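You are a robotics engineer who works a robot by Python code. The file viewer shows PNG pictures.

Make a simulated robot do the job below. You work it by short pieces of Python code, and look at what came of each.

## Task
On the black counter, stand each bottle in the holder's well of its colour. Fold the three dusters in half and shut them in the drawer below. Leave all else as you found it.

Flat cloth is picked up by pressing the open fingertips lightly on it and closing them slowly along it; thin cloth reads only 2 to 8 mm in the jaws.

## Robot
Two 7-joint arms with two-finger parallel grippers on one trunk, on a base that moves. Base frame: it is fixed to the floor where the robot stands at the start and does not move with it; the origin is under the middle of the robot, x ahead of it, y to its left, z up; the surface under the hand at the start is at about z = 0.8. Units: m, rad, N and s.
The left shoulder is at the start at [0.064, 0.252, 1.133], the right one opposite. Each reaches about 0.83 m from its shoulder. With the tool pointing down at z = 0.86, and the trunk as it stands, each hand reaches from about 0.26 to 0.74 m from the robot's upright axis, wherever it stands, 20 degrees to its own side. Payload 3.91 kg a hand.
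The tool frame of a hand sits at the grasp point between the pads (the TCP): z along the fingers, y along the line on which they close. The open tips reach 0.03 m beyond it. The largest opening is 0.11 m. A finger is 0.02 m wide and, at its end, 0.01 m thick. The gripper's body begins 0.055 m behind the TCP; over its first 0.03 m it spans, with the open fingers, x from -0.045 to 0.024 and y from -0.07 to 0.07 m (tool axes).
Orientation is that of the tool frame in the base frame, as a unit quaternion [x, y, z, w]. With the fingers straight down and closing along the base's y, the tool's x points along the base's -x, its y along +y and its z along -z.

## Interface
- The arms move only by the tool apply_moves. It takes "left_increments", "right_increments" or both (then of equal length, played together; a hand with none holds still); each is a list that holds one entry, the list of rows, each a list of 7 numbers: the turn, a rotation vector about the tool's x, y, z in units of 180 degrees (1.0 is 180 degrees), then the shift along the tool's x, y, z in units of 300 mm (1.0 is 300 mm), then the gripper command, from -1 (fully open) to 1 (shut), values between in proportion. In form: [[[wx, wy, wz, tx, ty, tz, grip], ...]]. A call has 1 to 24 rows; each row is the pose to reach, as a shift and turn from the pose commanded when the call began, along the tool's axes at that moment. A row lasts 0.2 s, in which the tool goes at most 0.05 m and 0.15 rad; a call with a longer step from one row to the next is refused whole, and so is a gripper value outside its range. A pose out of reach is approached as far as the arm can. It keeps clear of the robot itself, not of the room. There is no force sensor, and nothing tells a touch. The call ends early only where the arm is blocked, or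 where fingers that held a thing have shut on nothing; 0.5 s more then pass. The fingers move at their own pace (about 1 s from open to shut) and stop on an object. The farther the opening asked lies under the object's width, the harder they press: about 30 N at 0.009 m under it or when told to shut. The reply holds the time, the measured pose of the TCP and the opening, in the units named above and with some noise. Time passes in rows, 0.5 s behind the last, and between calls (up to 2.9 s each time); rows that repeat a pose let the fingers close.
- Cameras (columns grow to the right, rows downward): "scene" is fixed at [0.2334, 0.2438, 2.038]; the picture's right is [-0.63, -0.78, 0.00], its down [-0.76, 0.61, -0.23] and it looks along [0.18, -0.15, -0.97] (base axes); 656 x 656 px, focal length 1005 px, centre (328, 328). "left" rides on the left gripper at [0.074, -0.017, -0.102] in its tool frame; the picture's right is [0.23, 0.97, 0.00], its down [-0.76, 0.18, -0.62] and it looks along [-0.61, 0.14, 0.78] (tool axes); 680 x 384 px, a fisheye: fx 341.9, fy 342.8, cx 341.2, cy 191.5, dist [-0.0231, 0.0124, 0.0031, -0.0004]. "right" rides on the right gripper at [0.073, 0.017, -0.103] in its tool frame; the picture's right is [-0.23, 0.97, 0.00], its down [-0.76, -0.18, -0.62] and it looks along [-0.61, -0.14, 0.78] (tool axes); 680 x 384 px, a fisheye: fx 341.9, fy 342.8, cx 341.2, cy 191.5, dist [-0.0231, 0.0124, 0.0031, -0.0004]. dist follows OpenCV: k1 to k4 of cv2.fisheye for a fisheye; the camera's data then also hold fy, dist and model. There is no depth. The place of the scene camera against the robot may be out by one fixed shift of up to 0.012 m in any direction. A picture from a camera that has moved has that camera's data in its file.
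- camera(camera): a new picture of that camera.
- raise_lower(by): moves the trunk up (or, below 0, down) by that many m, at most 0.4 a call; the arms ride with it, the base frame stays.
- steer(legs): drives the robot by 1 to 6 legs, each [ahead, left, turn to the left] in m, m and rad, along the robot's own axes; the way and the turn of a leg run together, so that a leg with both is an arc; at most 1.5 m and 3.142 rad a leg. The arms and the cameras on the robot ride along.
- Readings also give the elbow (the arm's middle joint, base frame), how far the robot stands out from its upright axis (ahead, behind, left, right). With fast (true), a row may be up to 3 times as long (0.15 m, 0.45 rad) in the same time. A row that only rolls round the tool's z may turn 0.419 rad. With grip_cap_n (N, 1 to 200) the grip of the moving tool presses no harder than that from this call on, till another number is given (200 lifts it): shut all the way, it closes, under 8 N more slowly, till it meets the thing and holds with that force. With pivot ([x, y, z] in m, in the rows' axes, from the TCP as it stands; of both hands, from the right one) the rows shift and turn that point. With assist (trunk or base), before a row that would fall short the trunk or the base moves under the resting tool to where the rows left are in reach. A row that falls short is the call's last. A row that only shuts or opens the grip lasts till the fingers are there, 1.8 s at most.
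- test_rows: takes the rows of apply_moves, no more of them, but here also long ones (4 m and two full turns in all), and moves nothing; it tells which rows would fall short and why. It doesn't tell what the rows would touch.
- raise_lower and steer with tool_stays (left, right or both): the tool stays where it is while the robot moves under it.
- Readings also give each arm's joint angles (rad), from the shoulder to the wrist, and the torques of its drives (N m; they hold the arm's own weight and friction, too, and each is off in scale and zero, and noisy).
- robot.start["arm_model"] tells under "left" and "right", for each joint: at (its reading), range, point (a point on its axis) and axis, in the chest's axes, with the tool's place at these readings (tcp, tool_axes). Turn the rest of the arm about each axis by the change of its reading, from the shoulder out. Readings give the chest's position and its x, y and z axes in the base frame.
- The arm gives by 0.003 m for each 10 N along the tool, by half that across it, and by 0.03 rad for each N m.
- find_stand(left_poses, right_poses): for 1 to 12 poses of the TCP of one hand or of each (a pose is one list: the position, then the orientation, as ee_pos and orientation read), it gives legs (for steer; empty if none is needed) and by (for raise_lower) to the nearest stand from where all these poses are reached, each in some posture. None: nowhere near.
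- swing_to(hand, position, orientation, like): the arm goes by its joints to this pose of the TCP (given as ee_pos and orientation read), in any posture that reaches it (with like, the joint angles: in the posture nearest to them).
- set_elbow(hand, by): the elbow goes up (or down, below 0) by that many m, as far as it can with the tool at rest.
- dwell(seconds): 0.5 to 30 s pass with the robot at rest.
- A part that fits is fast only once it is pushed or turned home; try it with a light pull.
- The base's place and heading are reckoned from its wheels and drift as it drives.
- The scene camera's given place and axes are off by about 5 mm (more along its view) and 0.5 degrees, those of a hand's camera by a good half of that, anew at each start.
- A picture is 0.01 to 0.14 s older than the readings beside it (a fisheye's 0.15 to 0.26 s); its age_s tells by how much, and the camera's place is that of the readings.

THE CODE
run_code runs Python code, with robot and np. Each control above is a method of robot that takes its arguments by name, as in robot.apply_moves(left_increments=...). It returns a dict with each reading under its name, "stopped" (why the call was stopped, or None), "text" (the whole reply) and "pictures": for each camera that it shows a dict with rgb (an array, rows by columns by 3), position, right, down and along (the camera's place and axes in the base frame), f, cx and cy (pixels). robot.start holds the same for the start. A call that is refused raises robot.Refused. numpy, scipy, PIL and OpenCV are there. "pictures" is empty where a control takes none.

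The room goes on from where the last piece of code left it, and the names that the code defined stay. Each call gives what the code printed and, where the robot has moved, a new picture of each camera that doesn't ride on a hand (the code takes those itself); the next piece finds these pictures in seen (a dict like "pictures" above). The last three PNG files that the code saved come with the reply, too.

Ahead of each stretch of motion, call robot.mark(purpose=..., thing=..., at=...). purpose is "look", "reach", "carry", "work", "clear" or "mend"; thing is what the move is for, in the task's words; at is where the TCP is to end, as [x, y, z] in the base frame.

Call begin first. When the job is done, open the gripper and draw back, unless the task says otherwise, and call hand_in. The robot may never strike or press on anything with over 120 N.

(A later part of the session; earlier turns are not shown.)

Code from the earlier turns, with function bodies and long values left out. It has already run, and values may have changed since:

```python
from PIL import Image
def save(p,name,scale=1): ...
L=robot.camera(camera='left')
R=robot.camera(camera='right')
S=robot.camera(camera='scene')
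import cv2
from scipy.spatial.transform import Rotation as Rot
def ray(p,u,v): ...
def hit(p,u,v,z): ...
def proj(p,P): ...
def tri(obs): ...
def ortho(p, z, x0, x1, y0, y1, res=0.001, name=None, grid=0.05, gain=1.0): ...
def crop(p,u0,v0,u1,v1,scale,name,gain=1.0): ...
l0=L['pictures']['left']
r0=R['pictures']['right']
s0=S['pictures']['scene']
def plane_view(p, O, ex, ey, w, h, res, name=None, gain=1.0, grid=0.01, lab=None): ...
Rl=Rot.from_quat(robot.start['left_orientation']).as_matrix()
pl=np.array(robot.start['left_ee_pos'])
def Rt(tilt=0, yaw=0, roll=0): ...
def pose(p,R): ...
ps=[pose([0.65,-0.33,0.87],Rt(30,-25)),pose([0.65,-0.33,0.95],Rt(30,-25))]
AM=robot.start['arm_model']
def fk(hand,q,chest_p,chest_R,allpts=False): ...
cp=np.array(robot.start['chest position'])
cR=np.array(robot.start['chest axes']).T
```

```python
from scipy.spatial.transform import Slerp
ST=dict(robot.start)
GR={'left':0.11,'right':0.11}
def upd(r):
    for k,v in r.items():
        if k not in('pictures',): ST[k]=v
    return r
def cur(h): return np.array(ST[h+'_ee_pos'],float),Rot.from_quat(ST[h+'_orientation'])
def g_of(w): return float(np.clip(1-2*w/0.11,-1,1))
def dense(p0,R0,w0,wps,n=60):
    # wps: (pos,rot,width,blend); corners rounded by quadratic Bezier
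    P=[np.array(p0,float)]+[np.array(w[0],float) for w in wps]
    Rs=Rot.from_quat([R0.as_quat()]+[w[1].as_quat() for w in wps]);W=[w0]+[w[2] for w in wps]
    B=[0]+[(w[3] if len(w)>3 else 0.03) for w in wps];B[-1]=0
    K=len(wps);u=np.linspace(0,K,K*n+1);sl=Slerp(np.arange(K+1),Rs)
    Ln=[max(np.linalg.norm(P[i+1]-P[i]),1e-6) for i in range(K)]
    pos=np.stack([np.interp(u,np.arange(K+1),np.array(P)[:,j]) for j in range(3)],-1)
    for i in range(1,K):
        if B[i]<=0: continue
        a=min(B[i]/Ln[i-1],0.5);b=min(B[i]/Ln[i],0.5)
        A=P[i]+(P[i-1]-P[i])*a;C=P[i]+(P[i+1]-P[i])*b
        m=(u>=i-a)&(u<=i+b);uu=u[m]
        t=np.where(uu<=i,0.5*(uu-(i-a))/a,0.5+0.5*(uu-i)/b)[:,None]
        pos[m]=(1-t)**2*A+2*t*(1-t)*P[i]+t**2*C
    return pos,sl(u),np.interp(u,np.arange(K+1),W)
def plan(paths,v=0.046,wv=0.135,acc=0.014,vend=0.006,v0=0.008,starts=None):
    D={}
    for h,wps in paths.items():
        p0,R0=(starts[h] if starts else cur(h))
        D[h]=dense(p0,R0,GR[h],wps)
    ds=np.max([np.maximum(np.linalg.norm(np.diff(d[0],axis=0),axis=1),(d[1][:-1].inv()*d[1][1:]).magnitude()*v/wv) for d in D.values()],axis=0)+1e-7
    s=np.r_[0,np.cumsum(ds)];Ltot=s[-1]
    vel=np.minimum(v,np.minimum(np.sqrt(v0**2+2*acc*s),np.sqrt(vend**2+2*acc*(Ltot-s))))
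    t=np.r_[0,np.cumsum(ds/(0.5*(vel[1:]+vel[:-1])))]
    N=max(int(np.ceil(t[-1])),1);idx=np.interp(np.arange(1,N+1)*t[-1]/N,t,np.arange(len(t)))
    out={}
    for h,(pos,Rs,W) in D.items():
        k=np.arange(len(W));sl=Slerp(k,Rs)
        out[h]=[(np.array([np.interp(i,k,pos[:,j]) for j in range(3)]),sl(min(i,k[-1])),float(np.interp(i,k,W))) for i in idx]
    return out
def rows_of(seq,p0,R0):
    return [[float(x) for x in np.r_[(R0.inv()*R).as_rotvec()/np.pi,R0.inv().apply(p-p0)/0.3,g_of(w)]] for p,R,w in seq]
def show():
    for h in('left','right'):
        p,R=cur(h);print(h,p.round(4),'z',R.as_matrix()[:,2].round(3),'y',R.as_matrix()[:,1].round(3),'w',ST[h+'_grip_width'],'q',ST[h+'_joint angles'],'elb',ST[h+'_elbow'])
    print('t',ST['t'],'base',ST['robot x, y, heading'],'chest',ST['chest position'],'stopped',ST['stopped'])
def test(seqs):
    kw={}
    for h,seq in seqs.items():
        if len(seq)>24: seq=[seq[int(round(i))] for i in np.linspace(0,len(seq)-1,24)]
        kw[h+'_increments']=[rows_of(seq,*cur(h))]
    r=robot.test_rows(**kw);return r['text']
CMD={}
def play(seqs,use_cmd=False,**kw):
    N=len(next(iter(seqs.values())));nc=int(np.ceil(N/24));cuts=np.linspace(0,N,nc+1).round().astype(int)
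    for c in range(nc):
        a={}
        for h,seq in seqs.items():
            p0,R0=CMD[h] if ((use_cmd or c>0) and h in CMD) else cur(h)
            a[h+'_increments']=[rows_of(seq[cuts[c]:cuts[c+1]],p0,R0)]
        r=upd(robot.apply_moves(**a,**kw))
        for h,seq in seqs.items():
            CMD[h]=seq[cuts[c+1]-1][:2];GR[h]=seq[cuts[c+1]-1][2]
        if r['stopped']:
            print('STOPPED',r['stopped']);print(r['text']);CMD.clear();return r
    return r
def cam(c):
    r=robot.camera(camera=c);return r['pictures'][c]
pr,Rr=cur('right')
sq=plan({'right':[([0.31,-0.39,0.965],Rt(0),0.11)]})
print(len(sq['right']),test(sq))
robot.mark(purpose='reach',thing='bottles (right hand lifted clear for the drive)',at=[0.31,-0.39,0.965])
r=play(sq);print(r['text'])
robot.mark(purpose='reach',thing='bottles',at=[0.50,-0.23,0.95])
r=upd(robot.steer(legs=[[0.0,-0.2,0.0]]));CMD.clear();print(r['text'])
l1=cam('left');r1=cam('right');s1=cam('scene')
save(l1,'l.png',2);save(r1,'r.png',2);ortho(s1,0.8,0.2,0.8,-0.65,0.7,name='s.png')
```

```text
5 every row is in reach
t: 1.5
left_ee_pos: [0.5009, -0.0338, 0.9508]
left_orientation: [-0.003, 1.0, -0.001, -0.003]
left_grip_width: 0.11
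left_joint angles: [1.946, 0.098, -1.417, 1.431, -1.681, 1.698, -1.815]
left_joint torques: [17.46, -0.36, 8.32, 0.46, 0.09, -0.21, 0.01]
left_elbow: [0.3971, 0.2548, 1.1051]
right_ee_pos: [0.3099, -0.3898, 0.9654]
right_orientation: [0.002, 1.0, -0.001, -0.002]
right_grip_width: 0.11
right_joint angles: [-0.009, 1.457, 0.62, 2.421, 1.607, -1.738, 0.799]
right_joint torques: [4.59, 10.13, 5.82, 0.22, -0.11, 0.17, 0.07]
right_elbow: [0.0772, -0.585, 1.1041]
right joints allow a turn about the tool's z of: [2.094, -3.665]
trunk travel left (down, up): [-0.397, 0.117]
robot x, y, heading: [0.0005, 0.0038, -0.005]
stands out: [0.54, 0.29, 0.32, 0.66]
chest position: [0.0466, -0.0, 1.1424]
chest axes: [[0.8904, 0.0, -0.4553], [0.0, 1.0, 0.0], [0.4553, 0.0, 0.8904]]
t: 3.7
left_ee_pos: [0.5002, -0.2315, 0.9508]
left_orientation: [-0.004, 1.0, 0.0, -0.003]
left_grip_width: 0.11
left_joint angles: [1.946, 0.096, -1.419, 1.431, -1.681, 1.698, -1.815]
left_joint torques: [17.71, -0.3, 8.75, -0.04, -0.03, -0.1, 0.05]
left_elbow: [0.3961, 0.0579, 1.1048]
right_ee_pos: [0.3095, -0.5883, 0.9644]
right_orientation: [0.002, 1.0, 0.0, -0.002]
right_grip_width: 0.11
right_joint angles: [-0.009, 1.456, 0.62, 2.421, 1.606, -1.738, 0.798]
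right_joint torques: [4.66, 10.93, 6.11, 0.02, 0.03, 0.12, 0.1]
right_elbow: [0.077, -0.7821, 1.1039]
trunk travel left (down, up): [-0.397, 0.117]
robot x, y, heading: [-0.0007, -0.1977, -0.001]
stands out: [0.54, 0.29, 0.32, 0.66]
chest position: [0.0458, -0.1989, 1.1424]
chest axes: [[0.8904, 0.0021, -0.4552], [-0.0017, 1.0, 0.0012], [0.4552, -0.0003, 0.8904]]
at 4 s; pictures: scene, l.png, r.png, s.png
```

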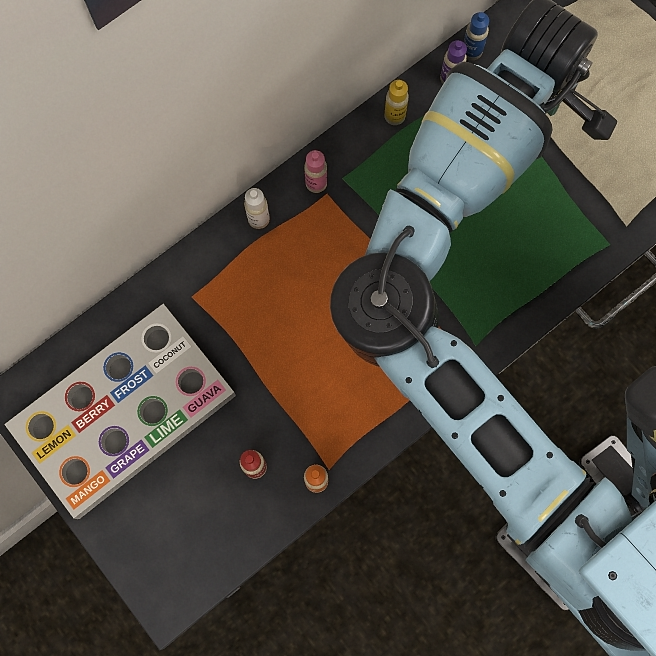

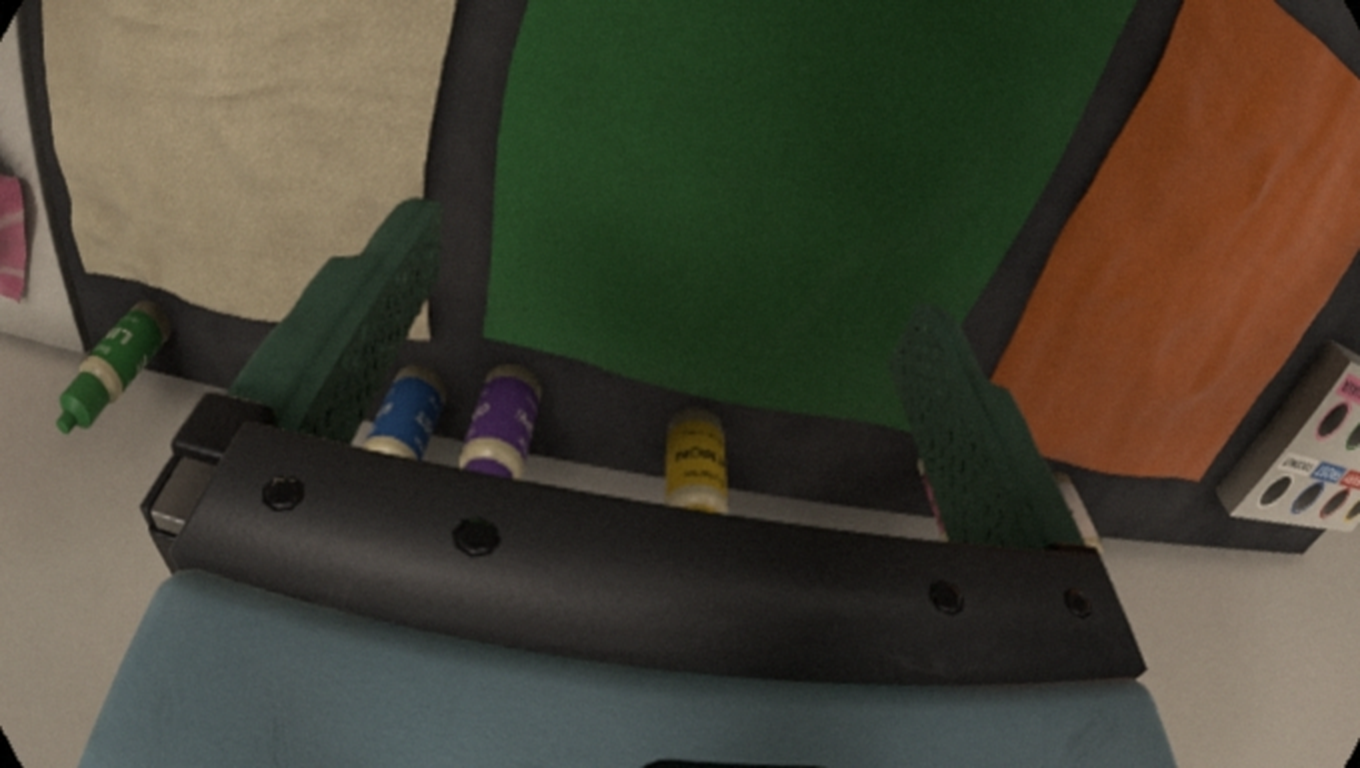

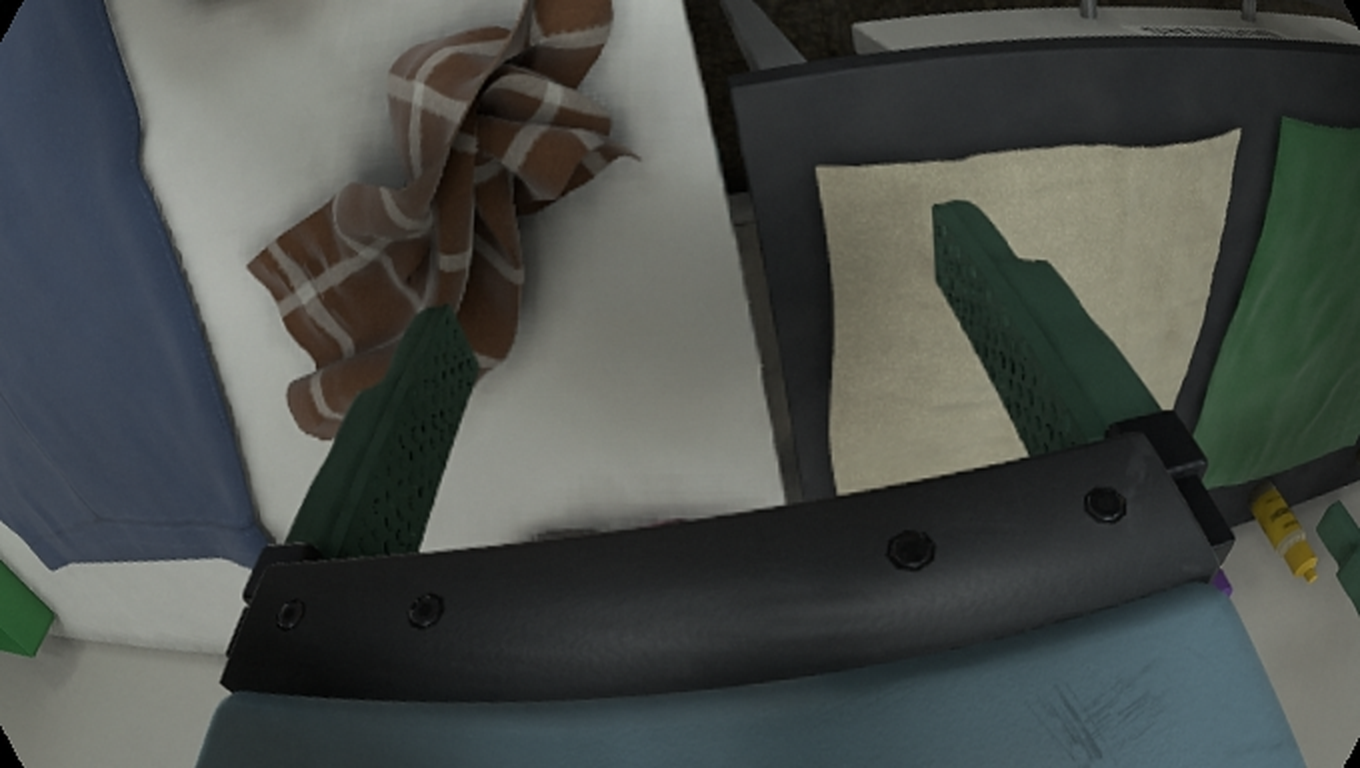

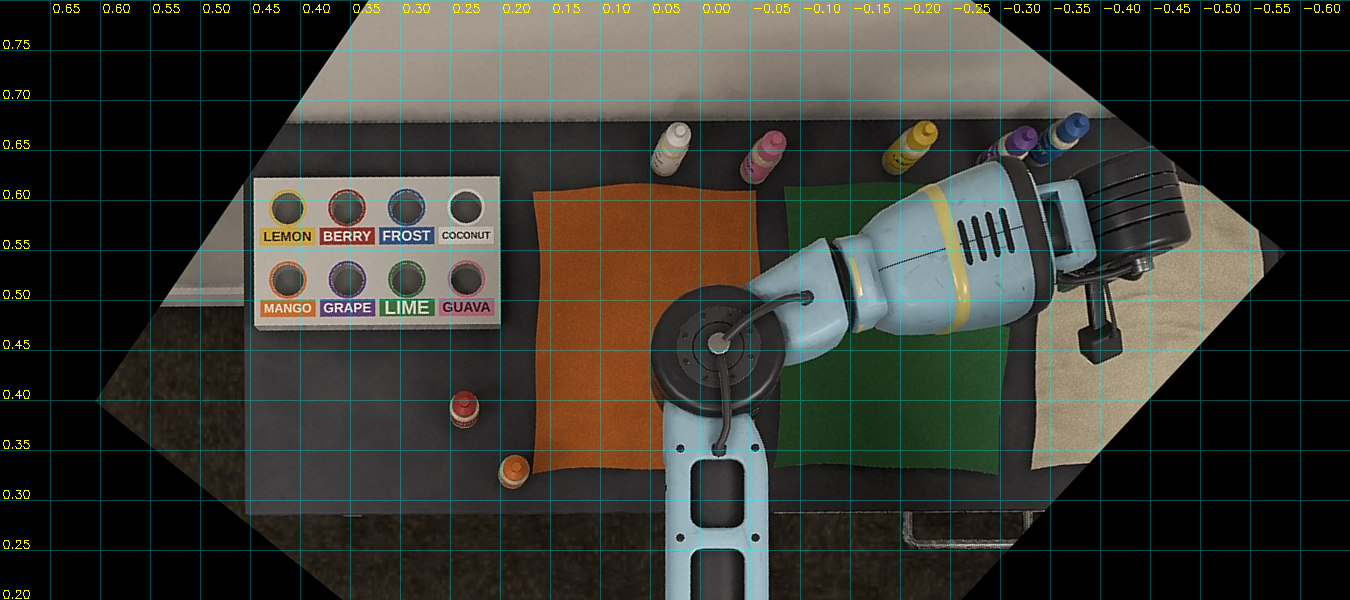

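```python
def T2(obs): 
    X,e=tri([(p,u/2,v/2) for p,u,v in obs]);return X.round(4),np.round(e,4)
print('green cloth far right',T2([(l0,150,277),(l1,484,337)]))
print('beige far left',T2([(l0,117,282),(l1,431,340)]))
print('coconut',T2([(l0,1112,459),(l1,1276,491)]))
print('holder corner',T2([(l0,1187,279),(l1,1363,360)]))
for n,(p,u,v,z) in dict(lime=(l1,63,429,0.89),blue=(l0,39,431,0.89),purple=(l0,94,435,0.89)).items(): print(n,hit(p,u/2,v/2,z).round(4))
tops=dict(white=(254,193.5),pink=(315,155.5),yellow=(399,84.5),purple=(458,45.5),blue=(480,17.5),red=(250,456.5),orange=(316,473))
for n,(u,v) in tops.items(): print(n,hit(s0,u,v,0.89).round(4))
crop(s1,230,0,510,240,5,'a.png',1.3)
crop(s1,0,290,340,530,4,'b.png',1.3)
crop(l1,10,130,400,270,3.5,'c.png',1.5)
```

```text
green cloth far right (array([ 0.6196, -0.2978,  0.7958]), array([0.0009, 0.0009]))
beige far left (array([ 0.625 , -0.3233,  0.7987]), array([0.0009, 0.0009]))
coconut (array([0.5981, 0.2365, 0.8241]), array([0.0006, 0.0006]))
holder corner (array([0.4797, 0.1871, 0.8405]), array([0.0034, 0.0034]))
lime [ 0.6461 -0.4948  0.89  ]
blue [ 0.6554 -0.3212  0.89  ]
purple [ 0.6442 -0.2741  0.89  ]
white [0.6372 0.0355 0.89  ]
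pink [ 0.6296 -0.0532  0.89  ]
yellow [ 0.6385 -0.1943  0.89  ]
purple [ 0.6333 -0.2867  0.89  ]
blue [ 0.6458 -0.334   0.89  ]
red [0.3877 0.2341 0.89  ]
orange [0.326 0.187 0.89 ]
at 4 s; pictures: a.png, b.png, c.png
```

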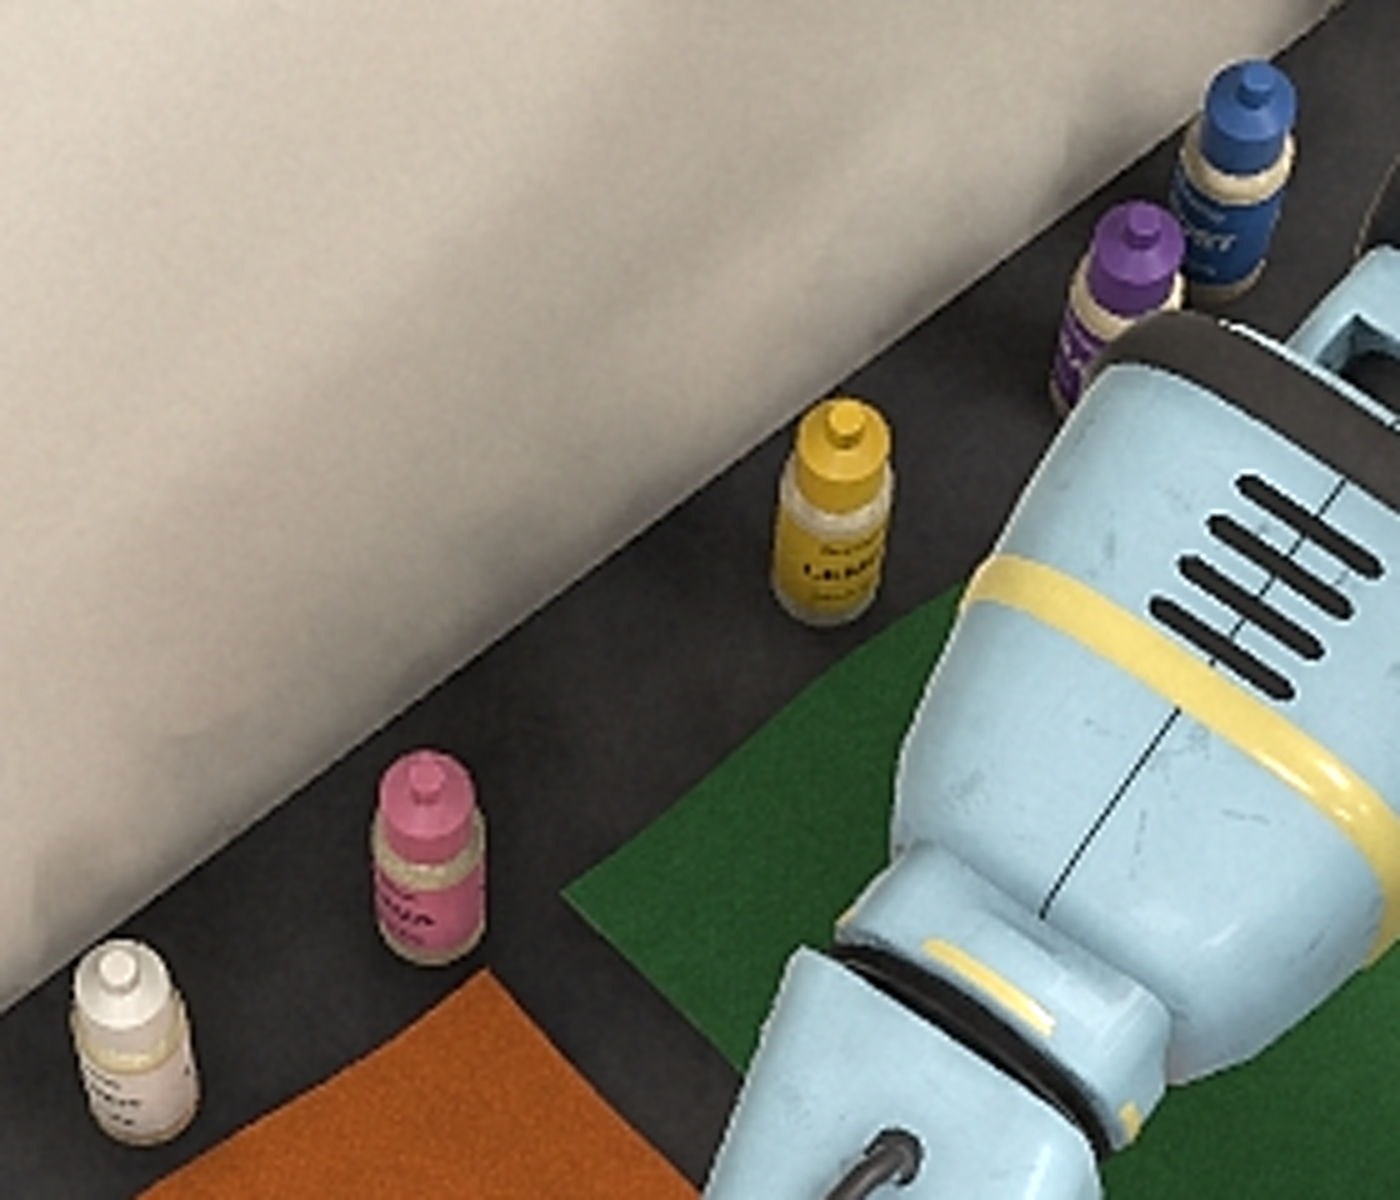

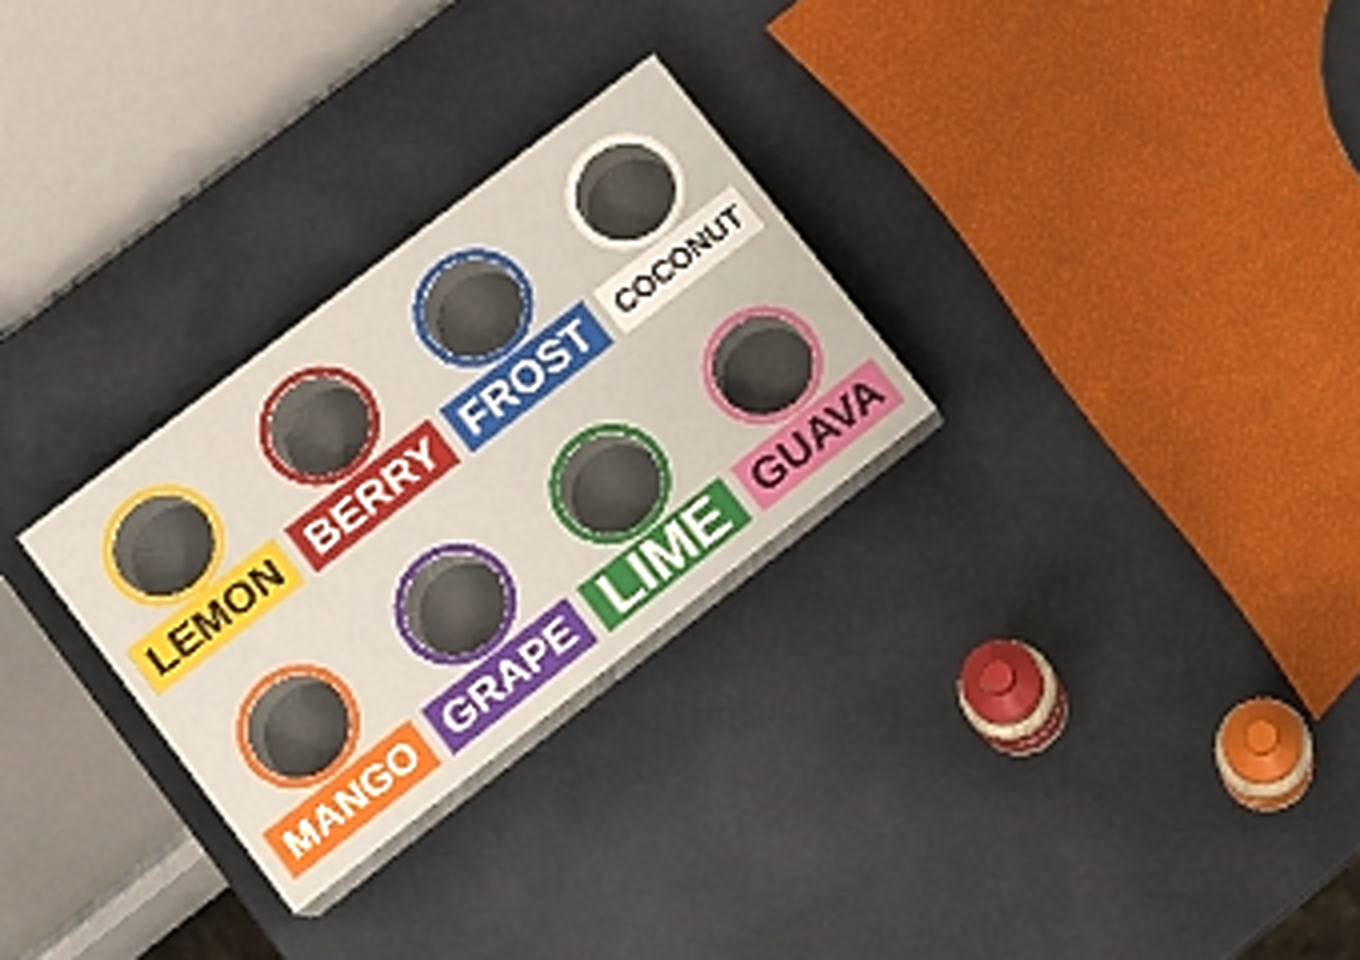

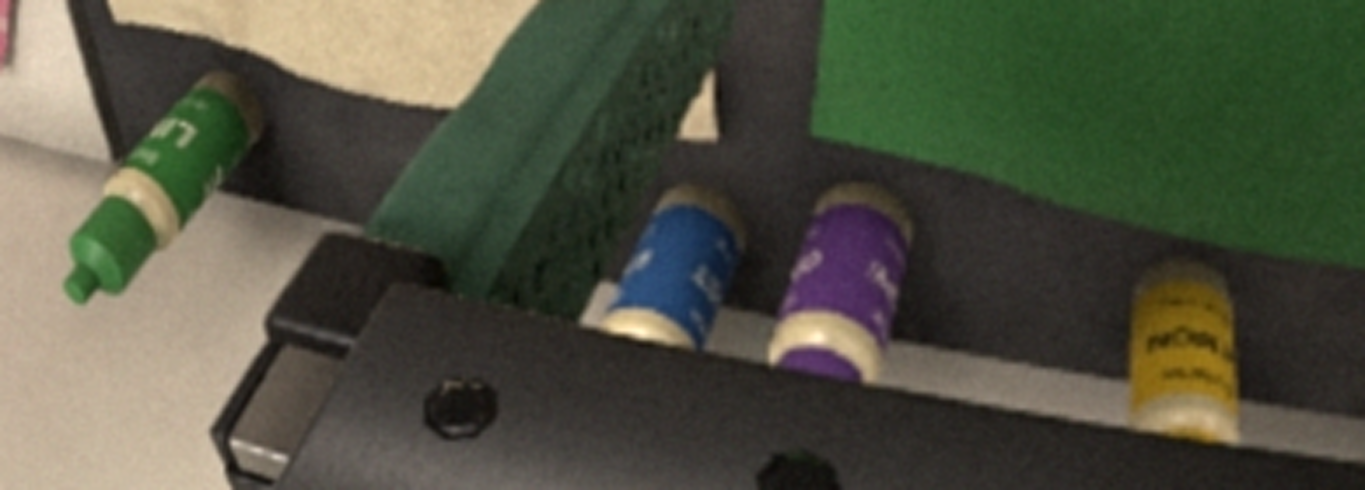

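```python
def grasp_pose(xy,tilt,yaw=0,zc=0.858,back=0.0):
    R=Rt(tilt,yaw);zax=R.as_matrix()[:,2]
    return np.array([xy[0],xy[1],zc])-zax*(0.012+back),R
p,R=grasp_pose((0.648,-0.184),25,0,back=0.06)
sq=plan({'left':[(p,R,0.046)]})
print(len(sq['left']),test(sq))
robot.mark(purpose='reach',thing='yellow bottle',at=list(grasp_pose((0.648,-0.184),25)[0]))
r=play(sq);show()
l2=cam('left');save(l2,'l.png',2)
```

```text
6 every row is in reach
left [ 0.617  -0.1829  0.9227] z [ 0.418 -0.002 -0.908] y [-0.002  1.    -0.002] w 0.046 q [1.946, 0.194, -1.545, 1.379, -2.068, 1.401, -1.922] elb [0.394, 0.09, 1.1019]
right [ 0.3093 -0.5864  0.9651] z [-0.004 -0.002 -1.   ] y [ 0.004  1.    -0.002] w 0.11 q [-0.009, 1.457, 0.618, 2.423, 1.606, -1.738, 0.798] elb [0.077, -0.7821, 1.1039]
t 5.9 base [-0.0035, -0.1957, -0.0] chest [0.0457, -0.1971, 1.1425] stopped None
at 6 s; pictures: scene, l.png
```

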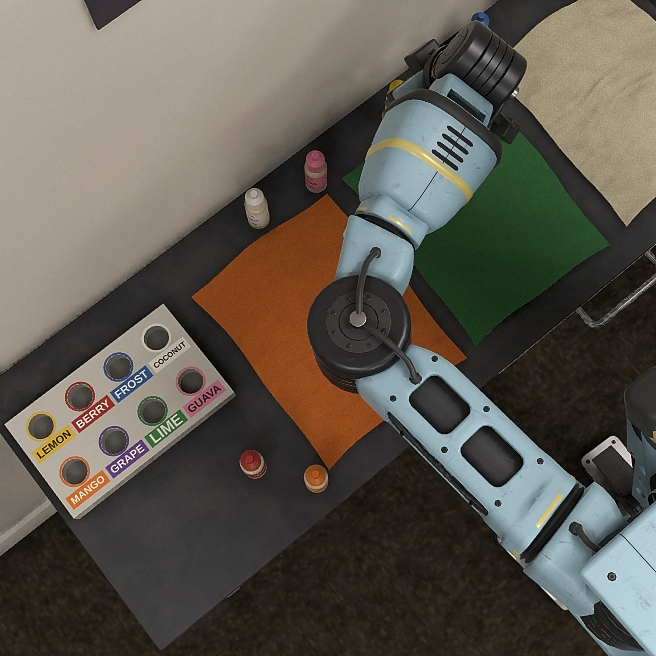

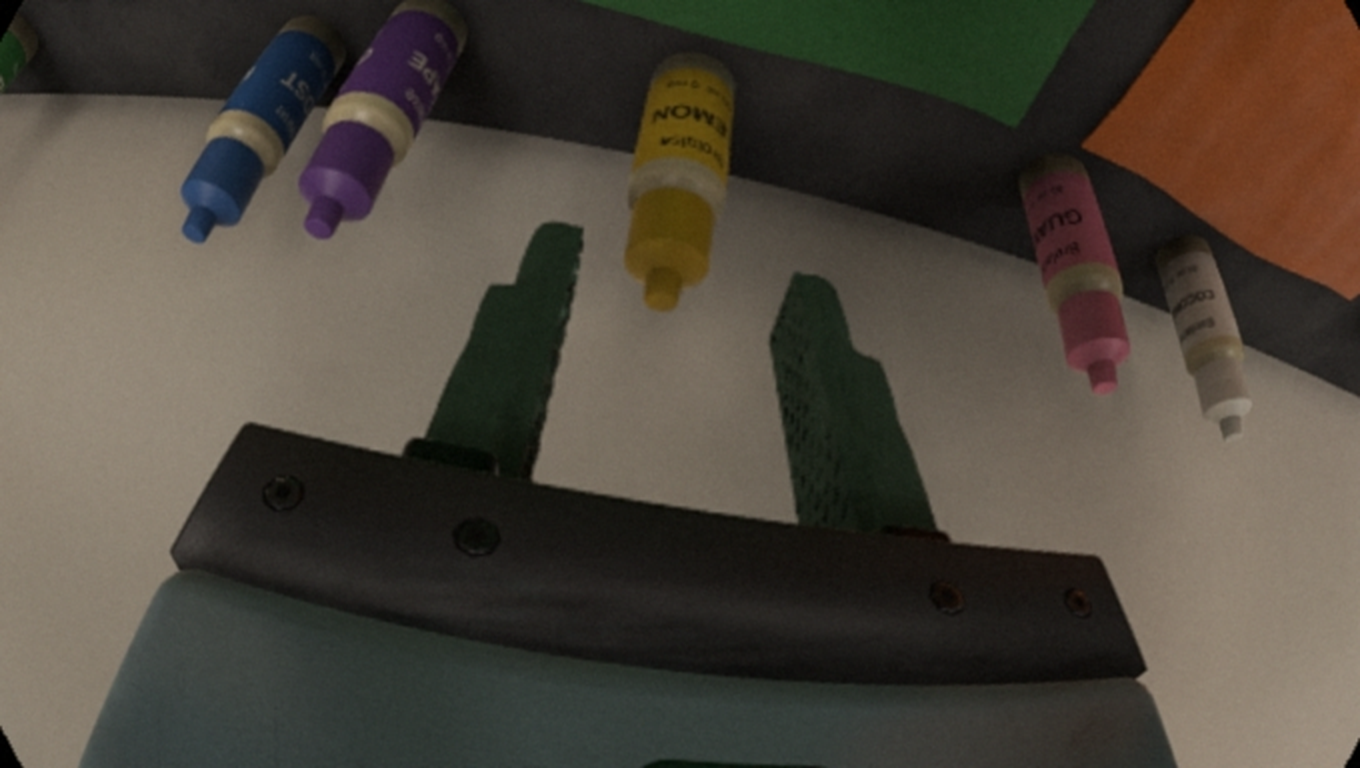

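```python
print('blue top',T2([(l0,40,430),(l2,194,233)]))
print('purple top',T2([(l0,95,434),(l2,319,227)]))
print('green cloth far left',T2([(l0,533,361),(l2,1017,127)]))
print('orange far right',T2([(l0,594,365),(l2,1082,147)]))
PROF=[(0.0,0.0135),(0.002,0.0142),(0.052,0.0142),(0.060,0.0115),(0.079,0.0115),(0.082,0.005),(0.090,0.0045)]
def circ(c,r,ax=np.array([0,0,1.]),n=48):
    ax=np.array(ax,float);ax/=np.linalg.norm(ax);e1=np.cross(ax,[0,1,0]);e1/=np.linalg.norm(e1);e2=np.cross(ax,e1)
    t=np.linspace(0,2*np.pi,n+1);return np.array(c)+r*(np.cos(t)[:,None]*e1+np.sin(t)[:,None]*e2)
def overlay(p,curves,box,scale,name,gain=1.5,flip=True):
    u0,v0,u1,v1=box
    a=np.clip(p['rgb'][v0:v1,u0:u1].astype(float)*gain,0,255).astype(np.uint8)
    im=cv2.resize(a,None,fx=scale,fy=scale,interpolation=cv2.INTER_CUBIC)
    for c,col in curves:
        uv=(proj(p,c)-[u0,v0]+PX0)*scale-0.5
        cv2.polylines(im,[np.round(uv*16).astype(np.int32)],False,col,1,cv2.LINE_AA,4)
    if flip: im=im[::-1,::-1]
    if name: Image.fromarray(np.ascontiguousarray(im)).save(name)
    return im
PX0=0.5
def bottle_curves(b,ax=(0,0,1.),col=(0,255,255)):
    ax=np.array(ax,float)
    return [(circ(np.array(b)+ax*h,r,ax),col) for h,r in PROF]
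ytop=hit(l2,661/2,299/2,0.8885);print(ytop)
cs=bottle_curves([ytop[0],ytop[1],0.7985])
overlay(l2,cs,(280,10,410,170),7,'a.png',1.8)
overlay(l1,cs,(310,190,390,270),7,'b.png',1.8)
```

```text
blue top (array([ 0.6576, -0.3239,  0.8871]), array([0.0004, 0.0004]))
purple top (array([ 0.6466, -0.2767,  0.8868]), array([0.0005, 0.0005]))
green cloth far left (array([ 0.6225, -0.0747,  0.8033]), array([0.0004, 0.0004]))
orange far right (array([ 0.619 , -0.0465,  0.8027]), array([0.0007, 0.0007]))
[ 0.64876451 -0.18440316  0.8885    ]
at 6 s; pictures: a.png, b.png
```

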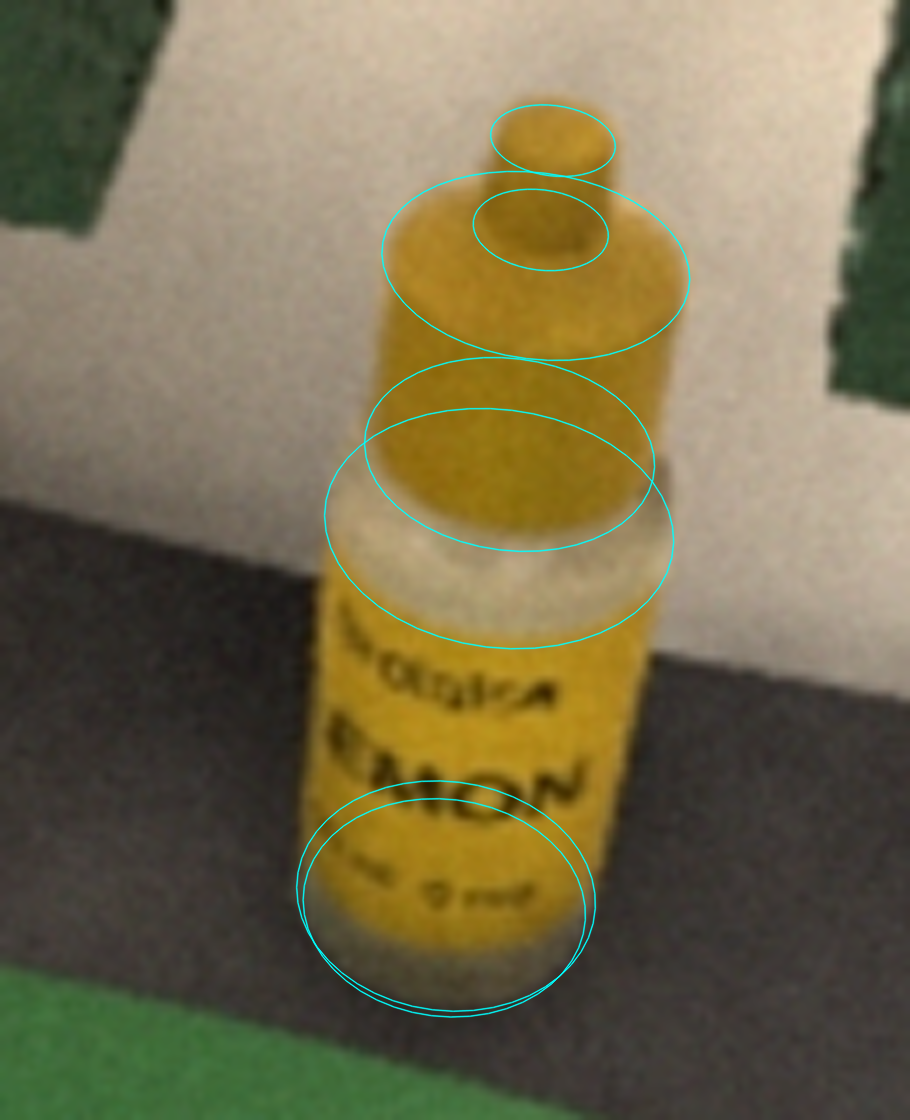

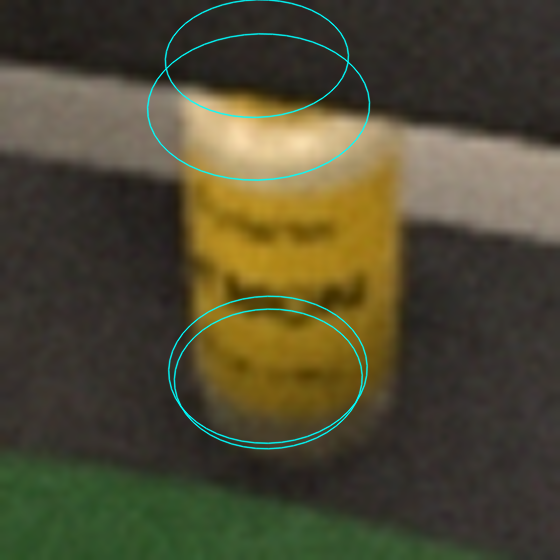

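```python
PROF=[(0.0,0.0130),(0.002,0.0141),(0.053,0.0141),(0.0615,0.0113),(0.079,0.0113),(0.083,0.0046),(0.090,0.0045)]
def grip(h,w,cap=None,n=1):
    p,R=CMD[h] if h in CMD else cur(h)
    kw={} if cap is None else dict(grip_cap_n=cap)
    CMD[h]=(p,R)
    return play({h:[(p,R,w)]*n},use_cmd=True,**kw)
p,R=grasp_pose((0.6488,-0.1844),25)
sq=plan({'left':[(p,R,0.046)]})
r=play(sq);show()
l3=cam('left')
r=grip('left',0.0,cap=14);show()
l4=cam('left');gp=cur('left')
cs=bottle_curves([0.6488,-0.1844,0.7985])
a=overlay(l3,cs,(260,30,420,270),4,None,1.8);b=overlay(l4,cs,(260,30,420,270),4,None,1.8)
Image.fromarray(np.hstack([a,b])).save('a.png')
```

```text
left [ 0.6438 -0.1849  0.8696] z [ 0.427  0.002 -0.904] y [0.002 1.    0.002] w 0.046 q [1.871, 0.131, -1.588, 1.203, -2.121, 1.278, -1.986] elb [0.3921, 0.07, 1.0761]
right [ 0.3093 -0.5863  0.9652] z [-0.004 -0.002 -1.   ] y [ 0.002  1.    -0.002] w 0.11 q [-0.009, 1.457, 0.62, 2.423, 1.606, -1.738, 0.798] elb [0.077, -0.7821, 1.1039]
t 7.2 base [-0.0035, -0.1957, -0.0] chest [0.0457, -0.197, 1.1425] stopped None
left [ 0.6439 -0.1848  0.8698] z [ 0.427  0.003 -0.904] y [0.001 1.    0.004] w 0.0272 q [1.871, 0.133, -1.588, 1.203, -2.122, 1.278, -1.984] elb [0.3921, 0.07, 1.0761]
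right [ 0.3093 -0.5864  0.9651] z [-0.004 -0.002 -1.   ] y [ 0.004  1.    -0.002] w 0.11 q [-0.009, 1.456, 0.618, 2.423, 1.606, -1.738, 0.798] elb [0.077, -0.7821, 1.1039]
t 8.6 base [-0.0035, -0.1957, -0.0] chest [0.0457, -0.1971, 1.1425] stopped None
at 9 s; pictures: scene, a.png
```

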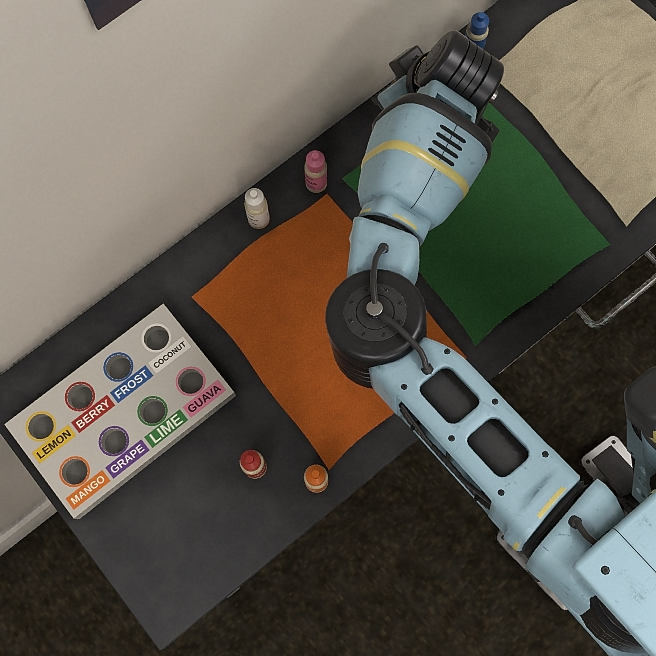

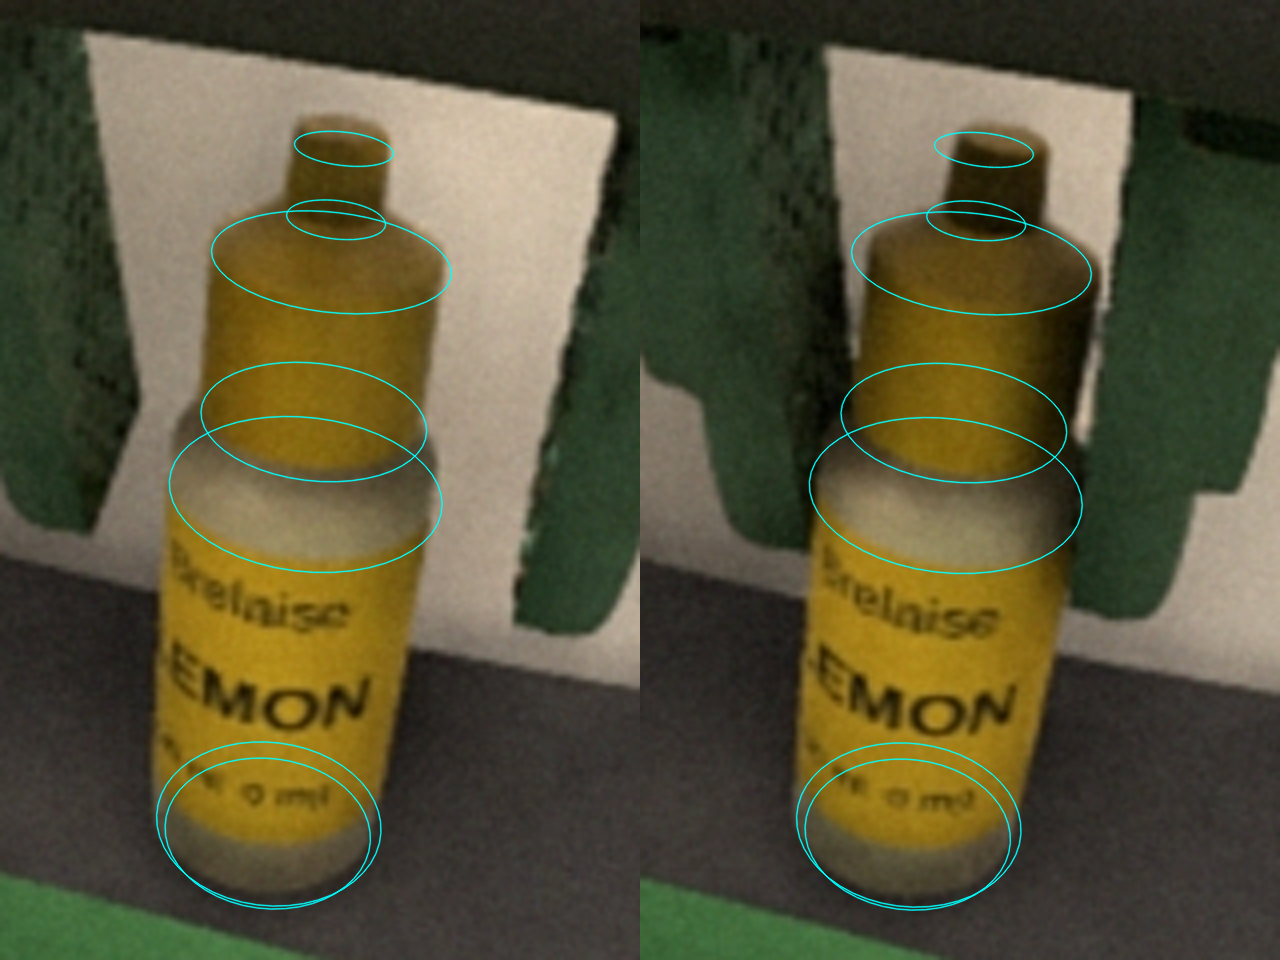

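```python
print('top',tri([(l2,661/2-0.5,298/2-0.5),(l3,420-342/4-0.5,270-128/4-0.5)]))
pg,Rg=CMD['left']
off=pg-np.array([0.6488,-0.1844,0.7985])   # TCP minus bottle foot
def at_foot(x,y,z): return np.array([x,y,z])+off
wps=[(at_foot(0.645,-0.184,0.85),Rg,0,0.03),(at_foot(0.57,-0.10,0.88),Rg,0,0.06),(at_foot(0.575,0.33,0.88),Rg,0,0.08),(at_foot(0.596,0.411,0.865),Rg,0)]
sq=plan({'left':wps});print(len(sq['left']),test(sq))
robot.mark(purpose='carry',thing='yellow bottle',at=list(at_foot(0.598,0.411,0.802)))
r=play(sq,use_cmd=True);show()
l5=cam('left');save(l5,'l.png',2)
```

```text
top (array([ 0.64130794, -0.18534899,  0.89301822]), [0.00016811658998579985, 0.00016811658998585602])
17 left hand would fall short: row 15, 16, 17 (row 15: joint 7 at its end (1 is at the shoulder); short by 0.015 m and 0.0 rad; another posture of the arm reaches the last pose; with assist the robot looks for a place from which the rows are in reach)
left [0.5797 0.3624 0.9446] z [ 0.429  0.005 -0.903] y [-0.007  1.     0.003] w 0.0268 q [2.182, 1.265, -1.805, 1.382, -1.573, 1.037, -3.009] elb [0.19, 0.3639, 1.143]
right [ 0.3094 -0.5863  0.9652] z [-0.004 -0.002 -1.   ] y [ 0.002  1.    -0.002] w 0.11 q [-0.009, 1.457, 0.621, 2.423, 1.607, -1.74, 0.799] elb [0.0769, -0.7819, 1.1029]
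t 12.7 base [-0.0035, -0.1957, -0.0] chest [0.0459, -0.1969, 1.1421] stopped None
at 13 s; pictures: scene, l.png
```

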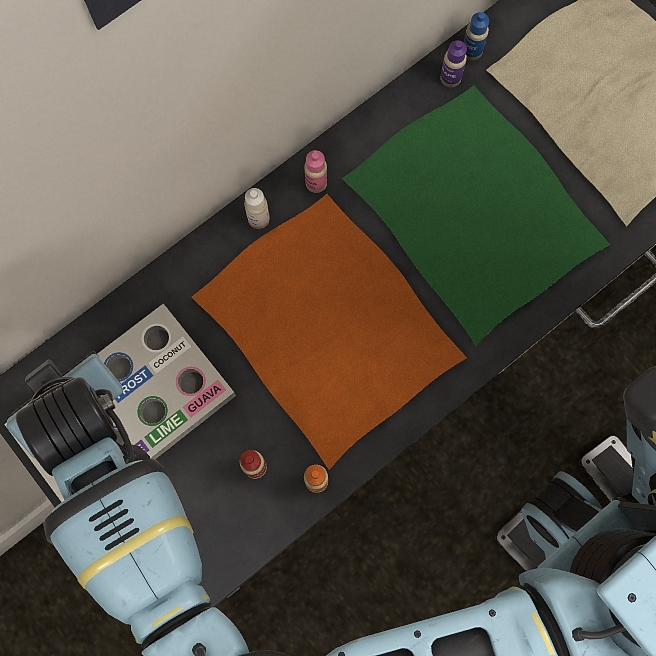

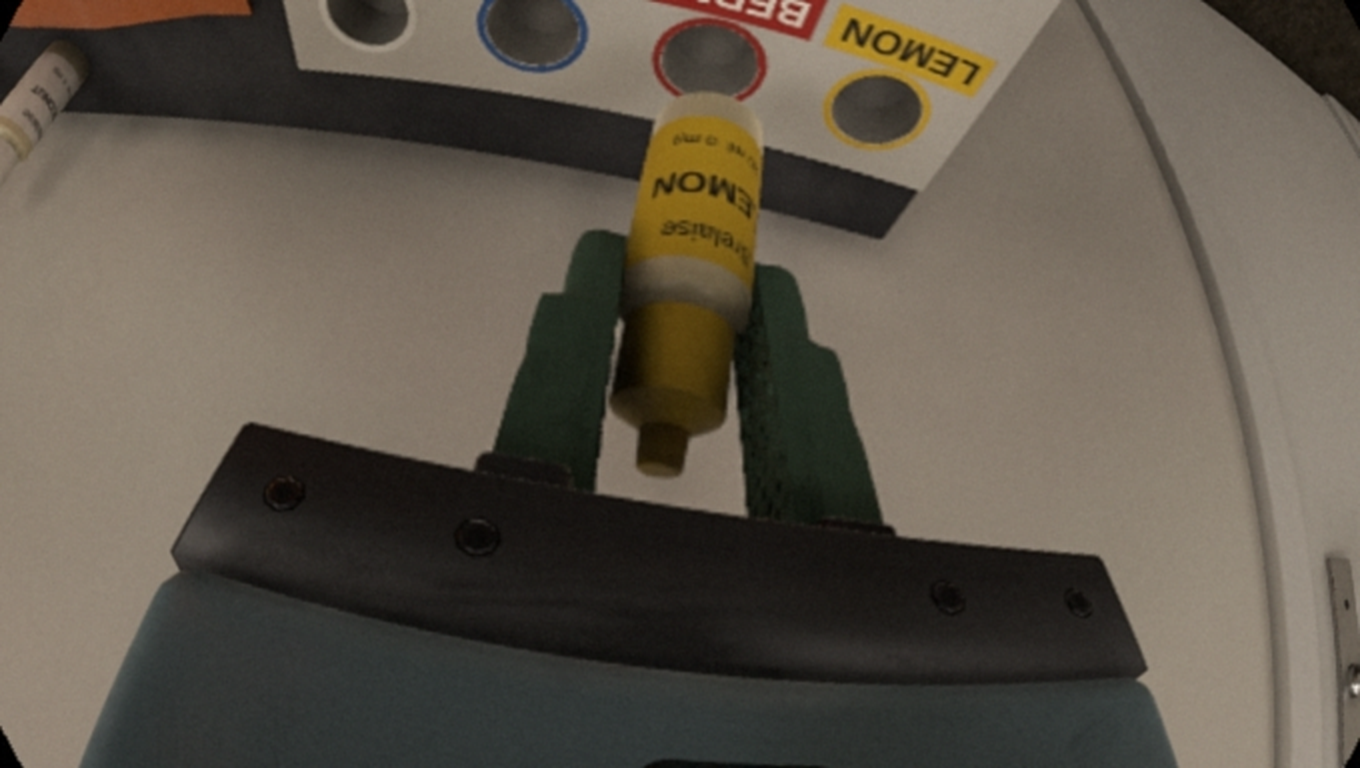

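```python
def camavg(c,n=6):
    ps=[cam(c) for _ in range(n)];p=dict(ps[-1])
    p['rgb']=np.mean([q['rgb'].astype(float) for q in ps],0)
    p['position']=np.mean([q['position'] for q in ps],0)
    M=np.mean([np.array([q['right'],q['down'],q['along']]) for q in ps],0);U,_,Vt=np.linalg.svd(M);M=U@Vt
    p['right'],p['down'],p['along']=M
    p['sd']=(np.std([q['position'] for q in ps],0),np.std([q['along'] for q in ps],0))
    return p
r=robot.camera(camera='left');print(r.keys())
l5=camavg('left',8);print(l5['sd'])
s2=camavg('scene',6)
from scipy.optimize import least_squares
from scipy.ndimage import map_coordinates
def samp(p,P):
    uv=proj(p,P);img=p['rgb'].astype(float)
    return np.stack([map_coordinates(img[...,c],[uv[...,1],uv[...,0]],order=1,mode='nearest') for c in range(3)],-1),uv
ortho(s1,0.825,0.46,0.64,0.19,0.46,res=0.0002,name='a.png',grid=0.01,gain=1.2)
ortho(l5,0.825,0.53,0.70,0.19,0.47,res=0.0002,name='b.png',grid=0.01,gain=1.5)
```

```text
dict_keys(['stopped', 'text', 'taken', 'pictures'])
(array([5.55111512e-17, 0.00000000e+00, 0.00000000e+00]), array([0.00000000e+00, 2.77555756e-17, 5.55111512e-17]))
at 13 s; pictures: a.png, b.png
```

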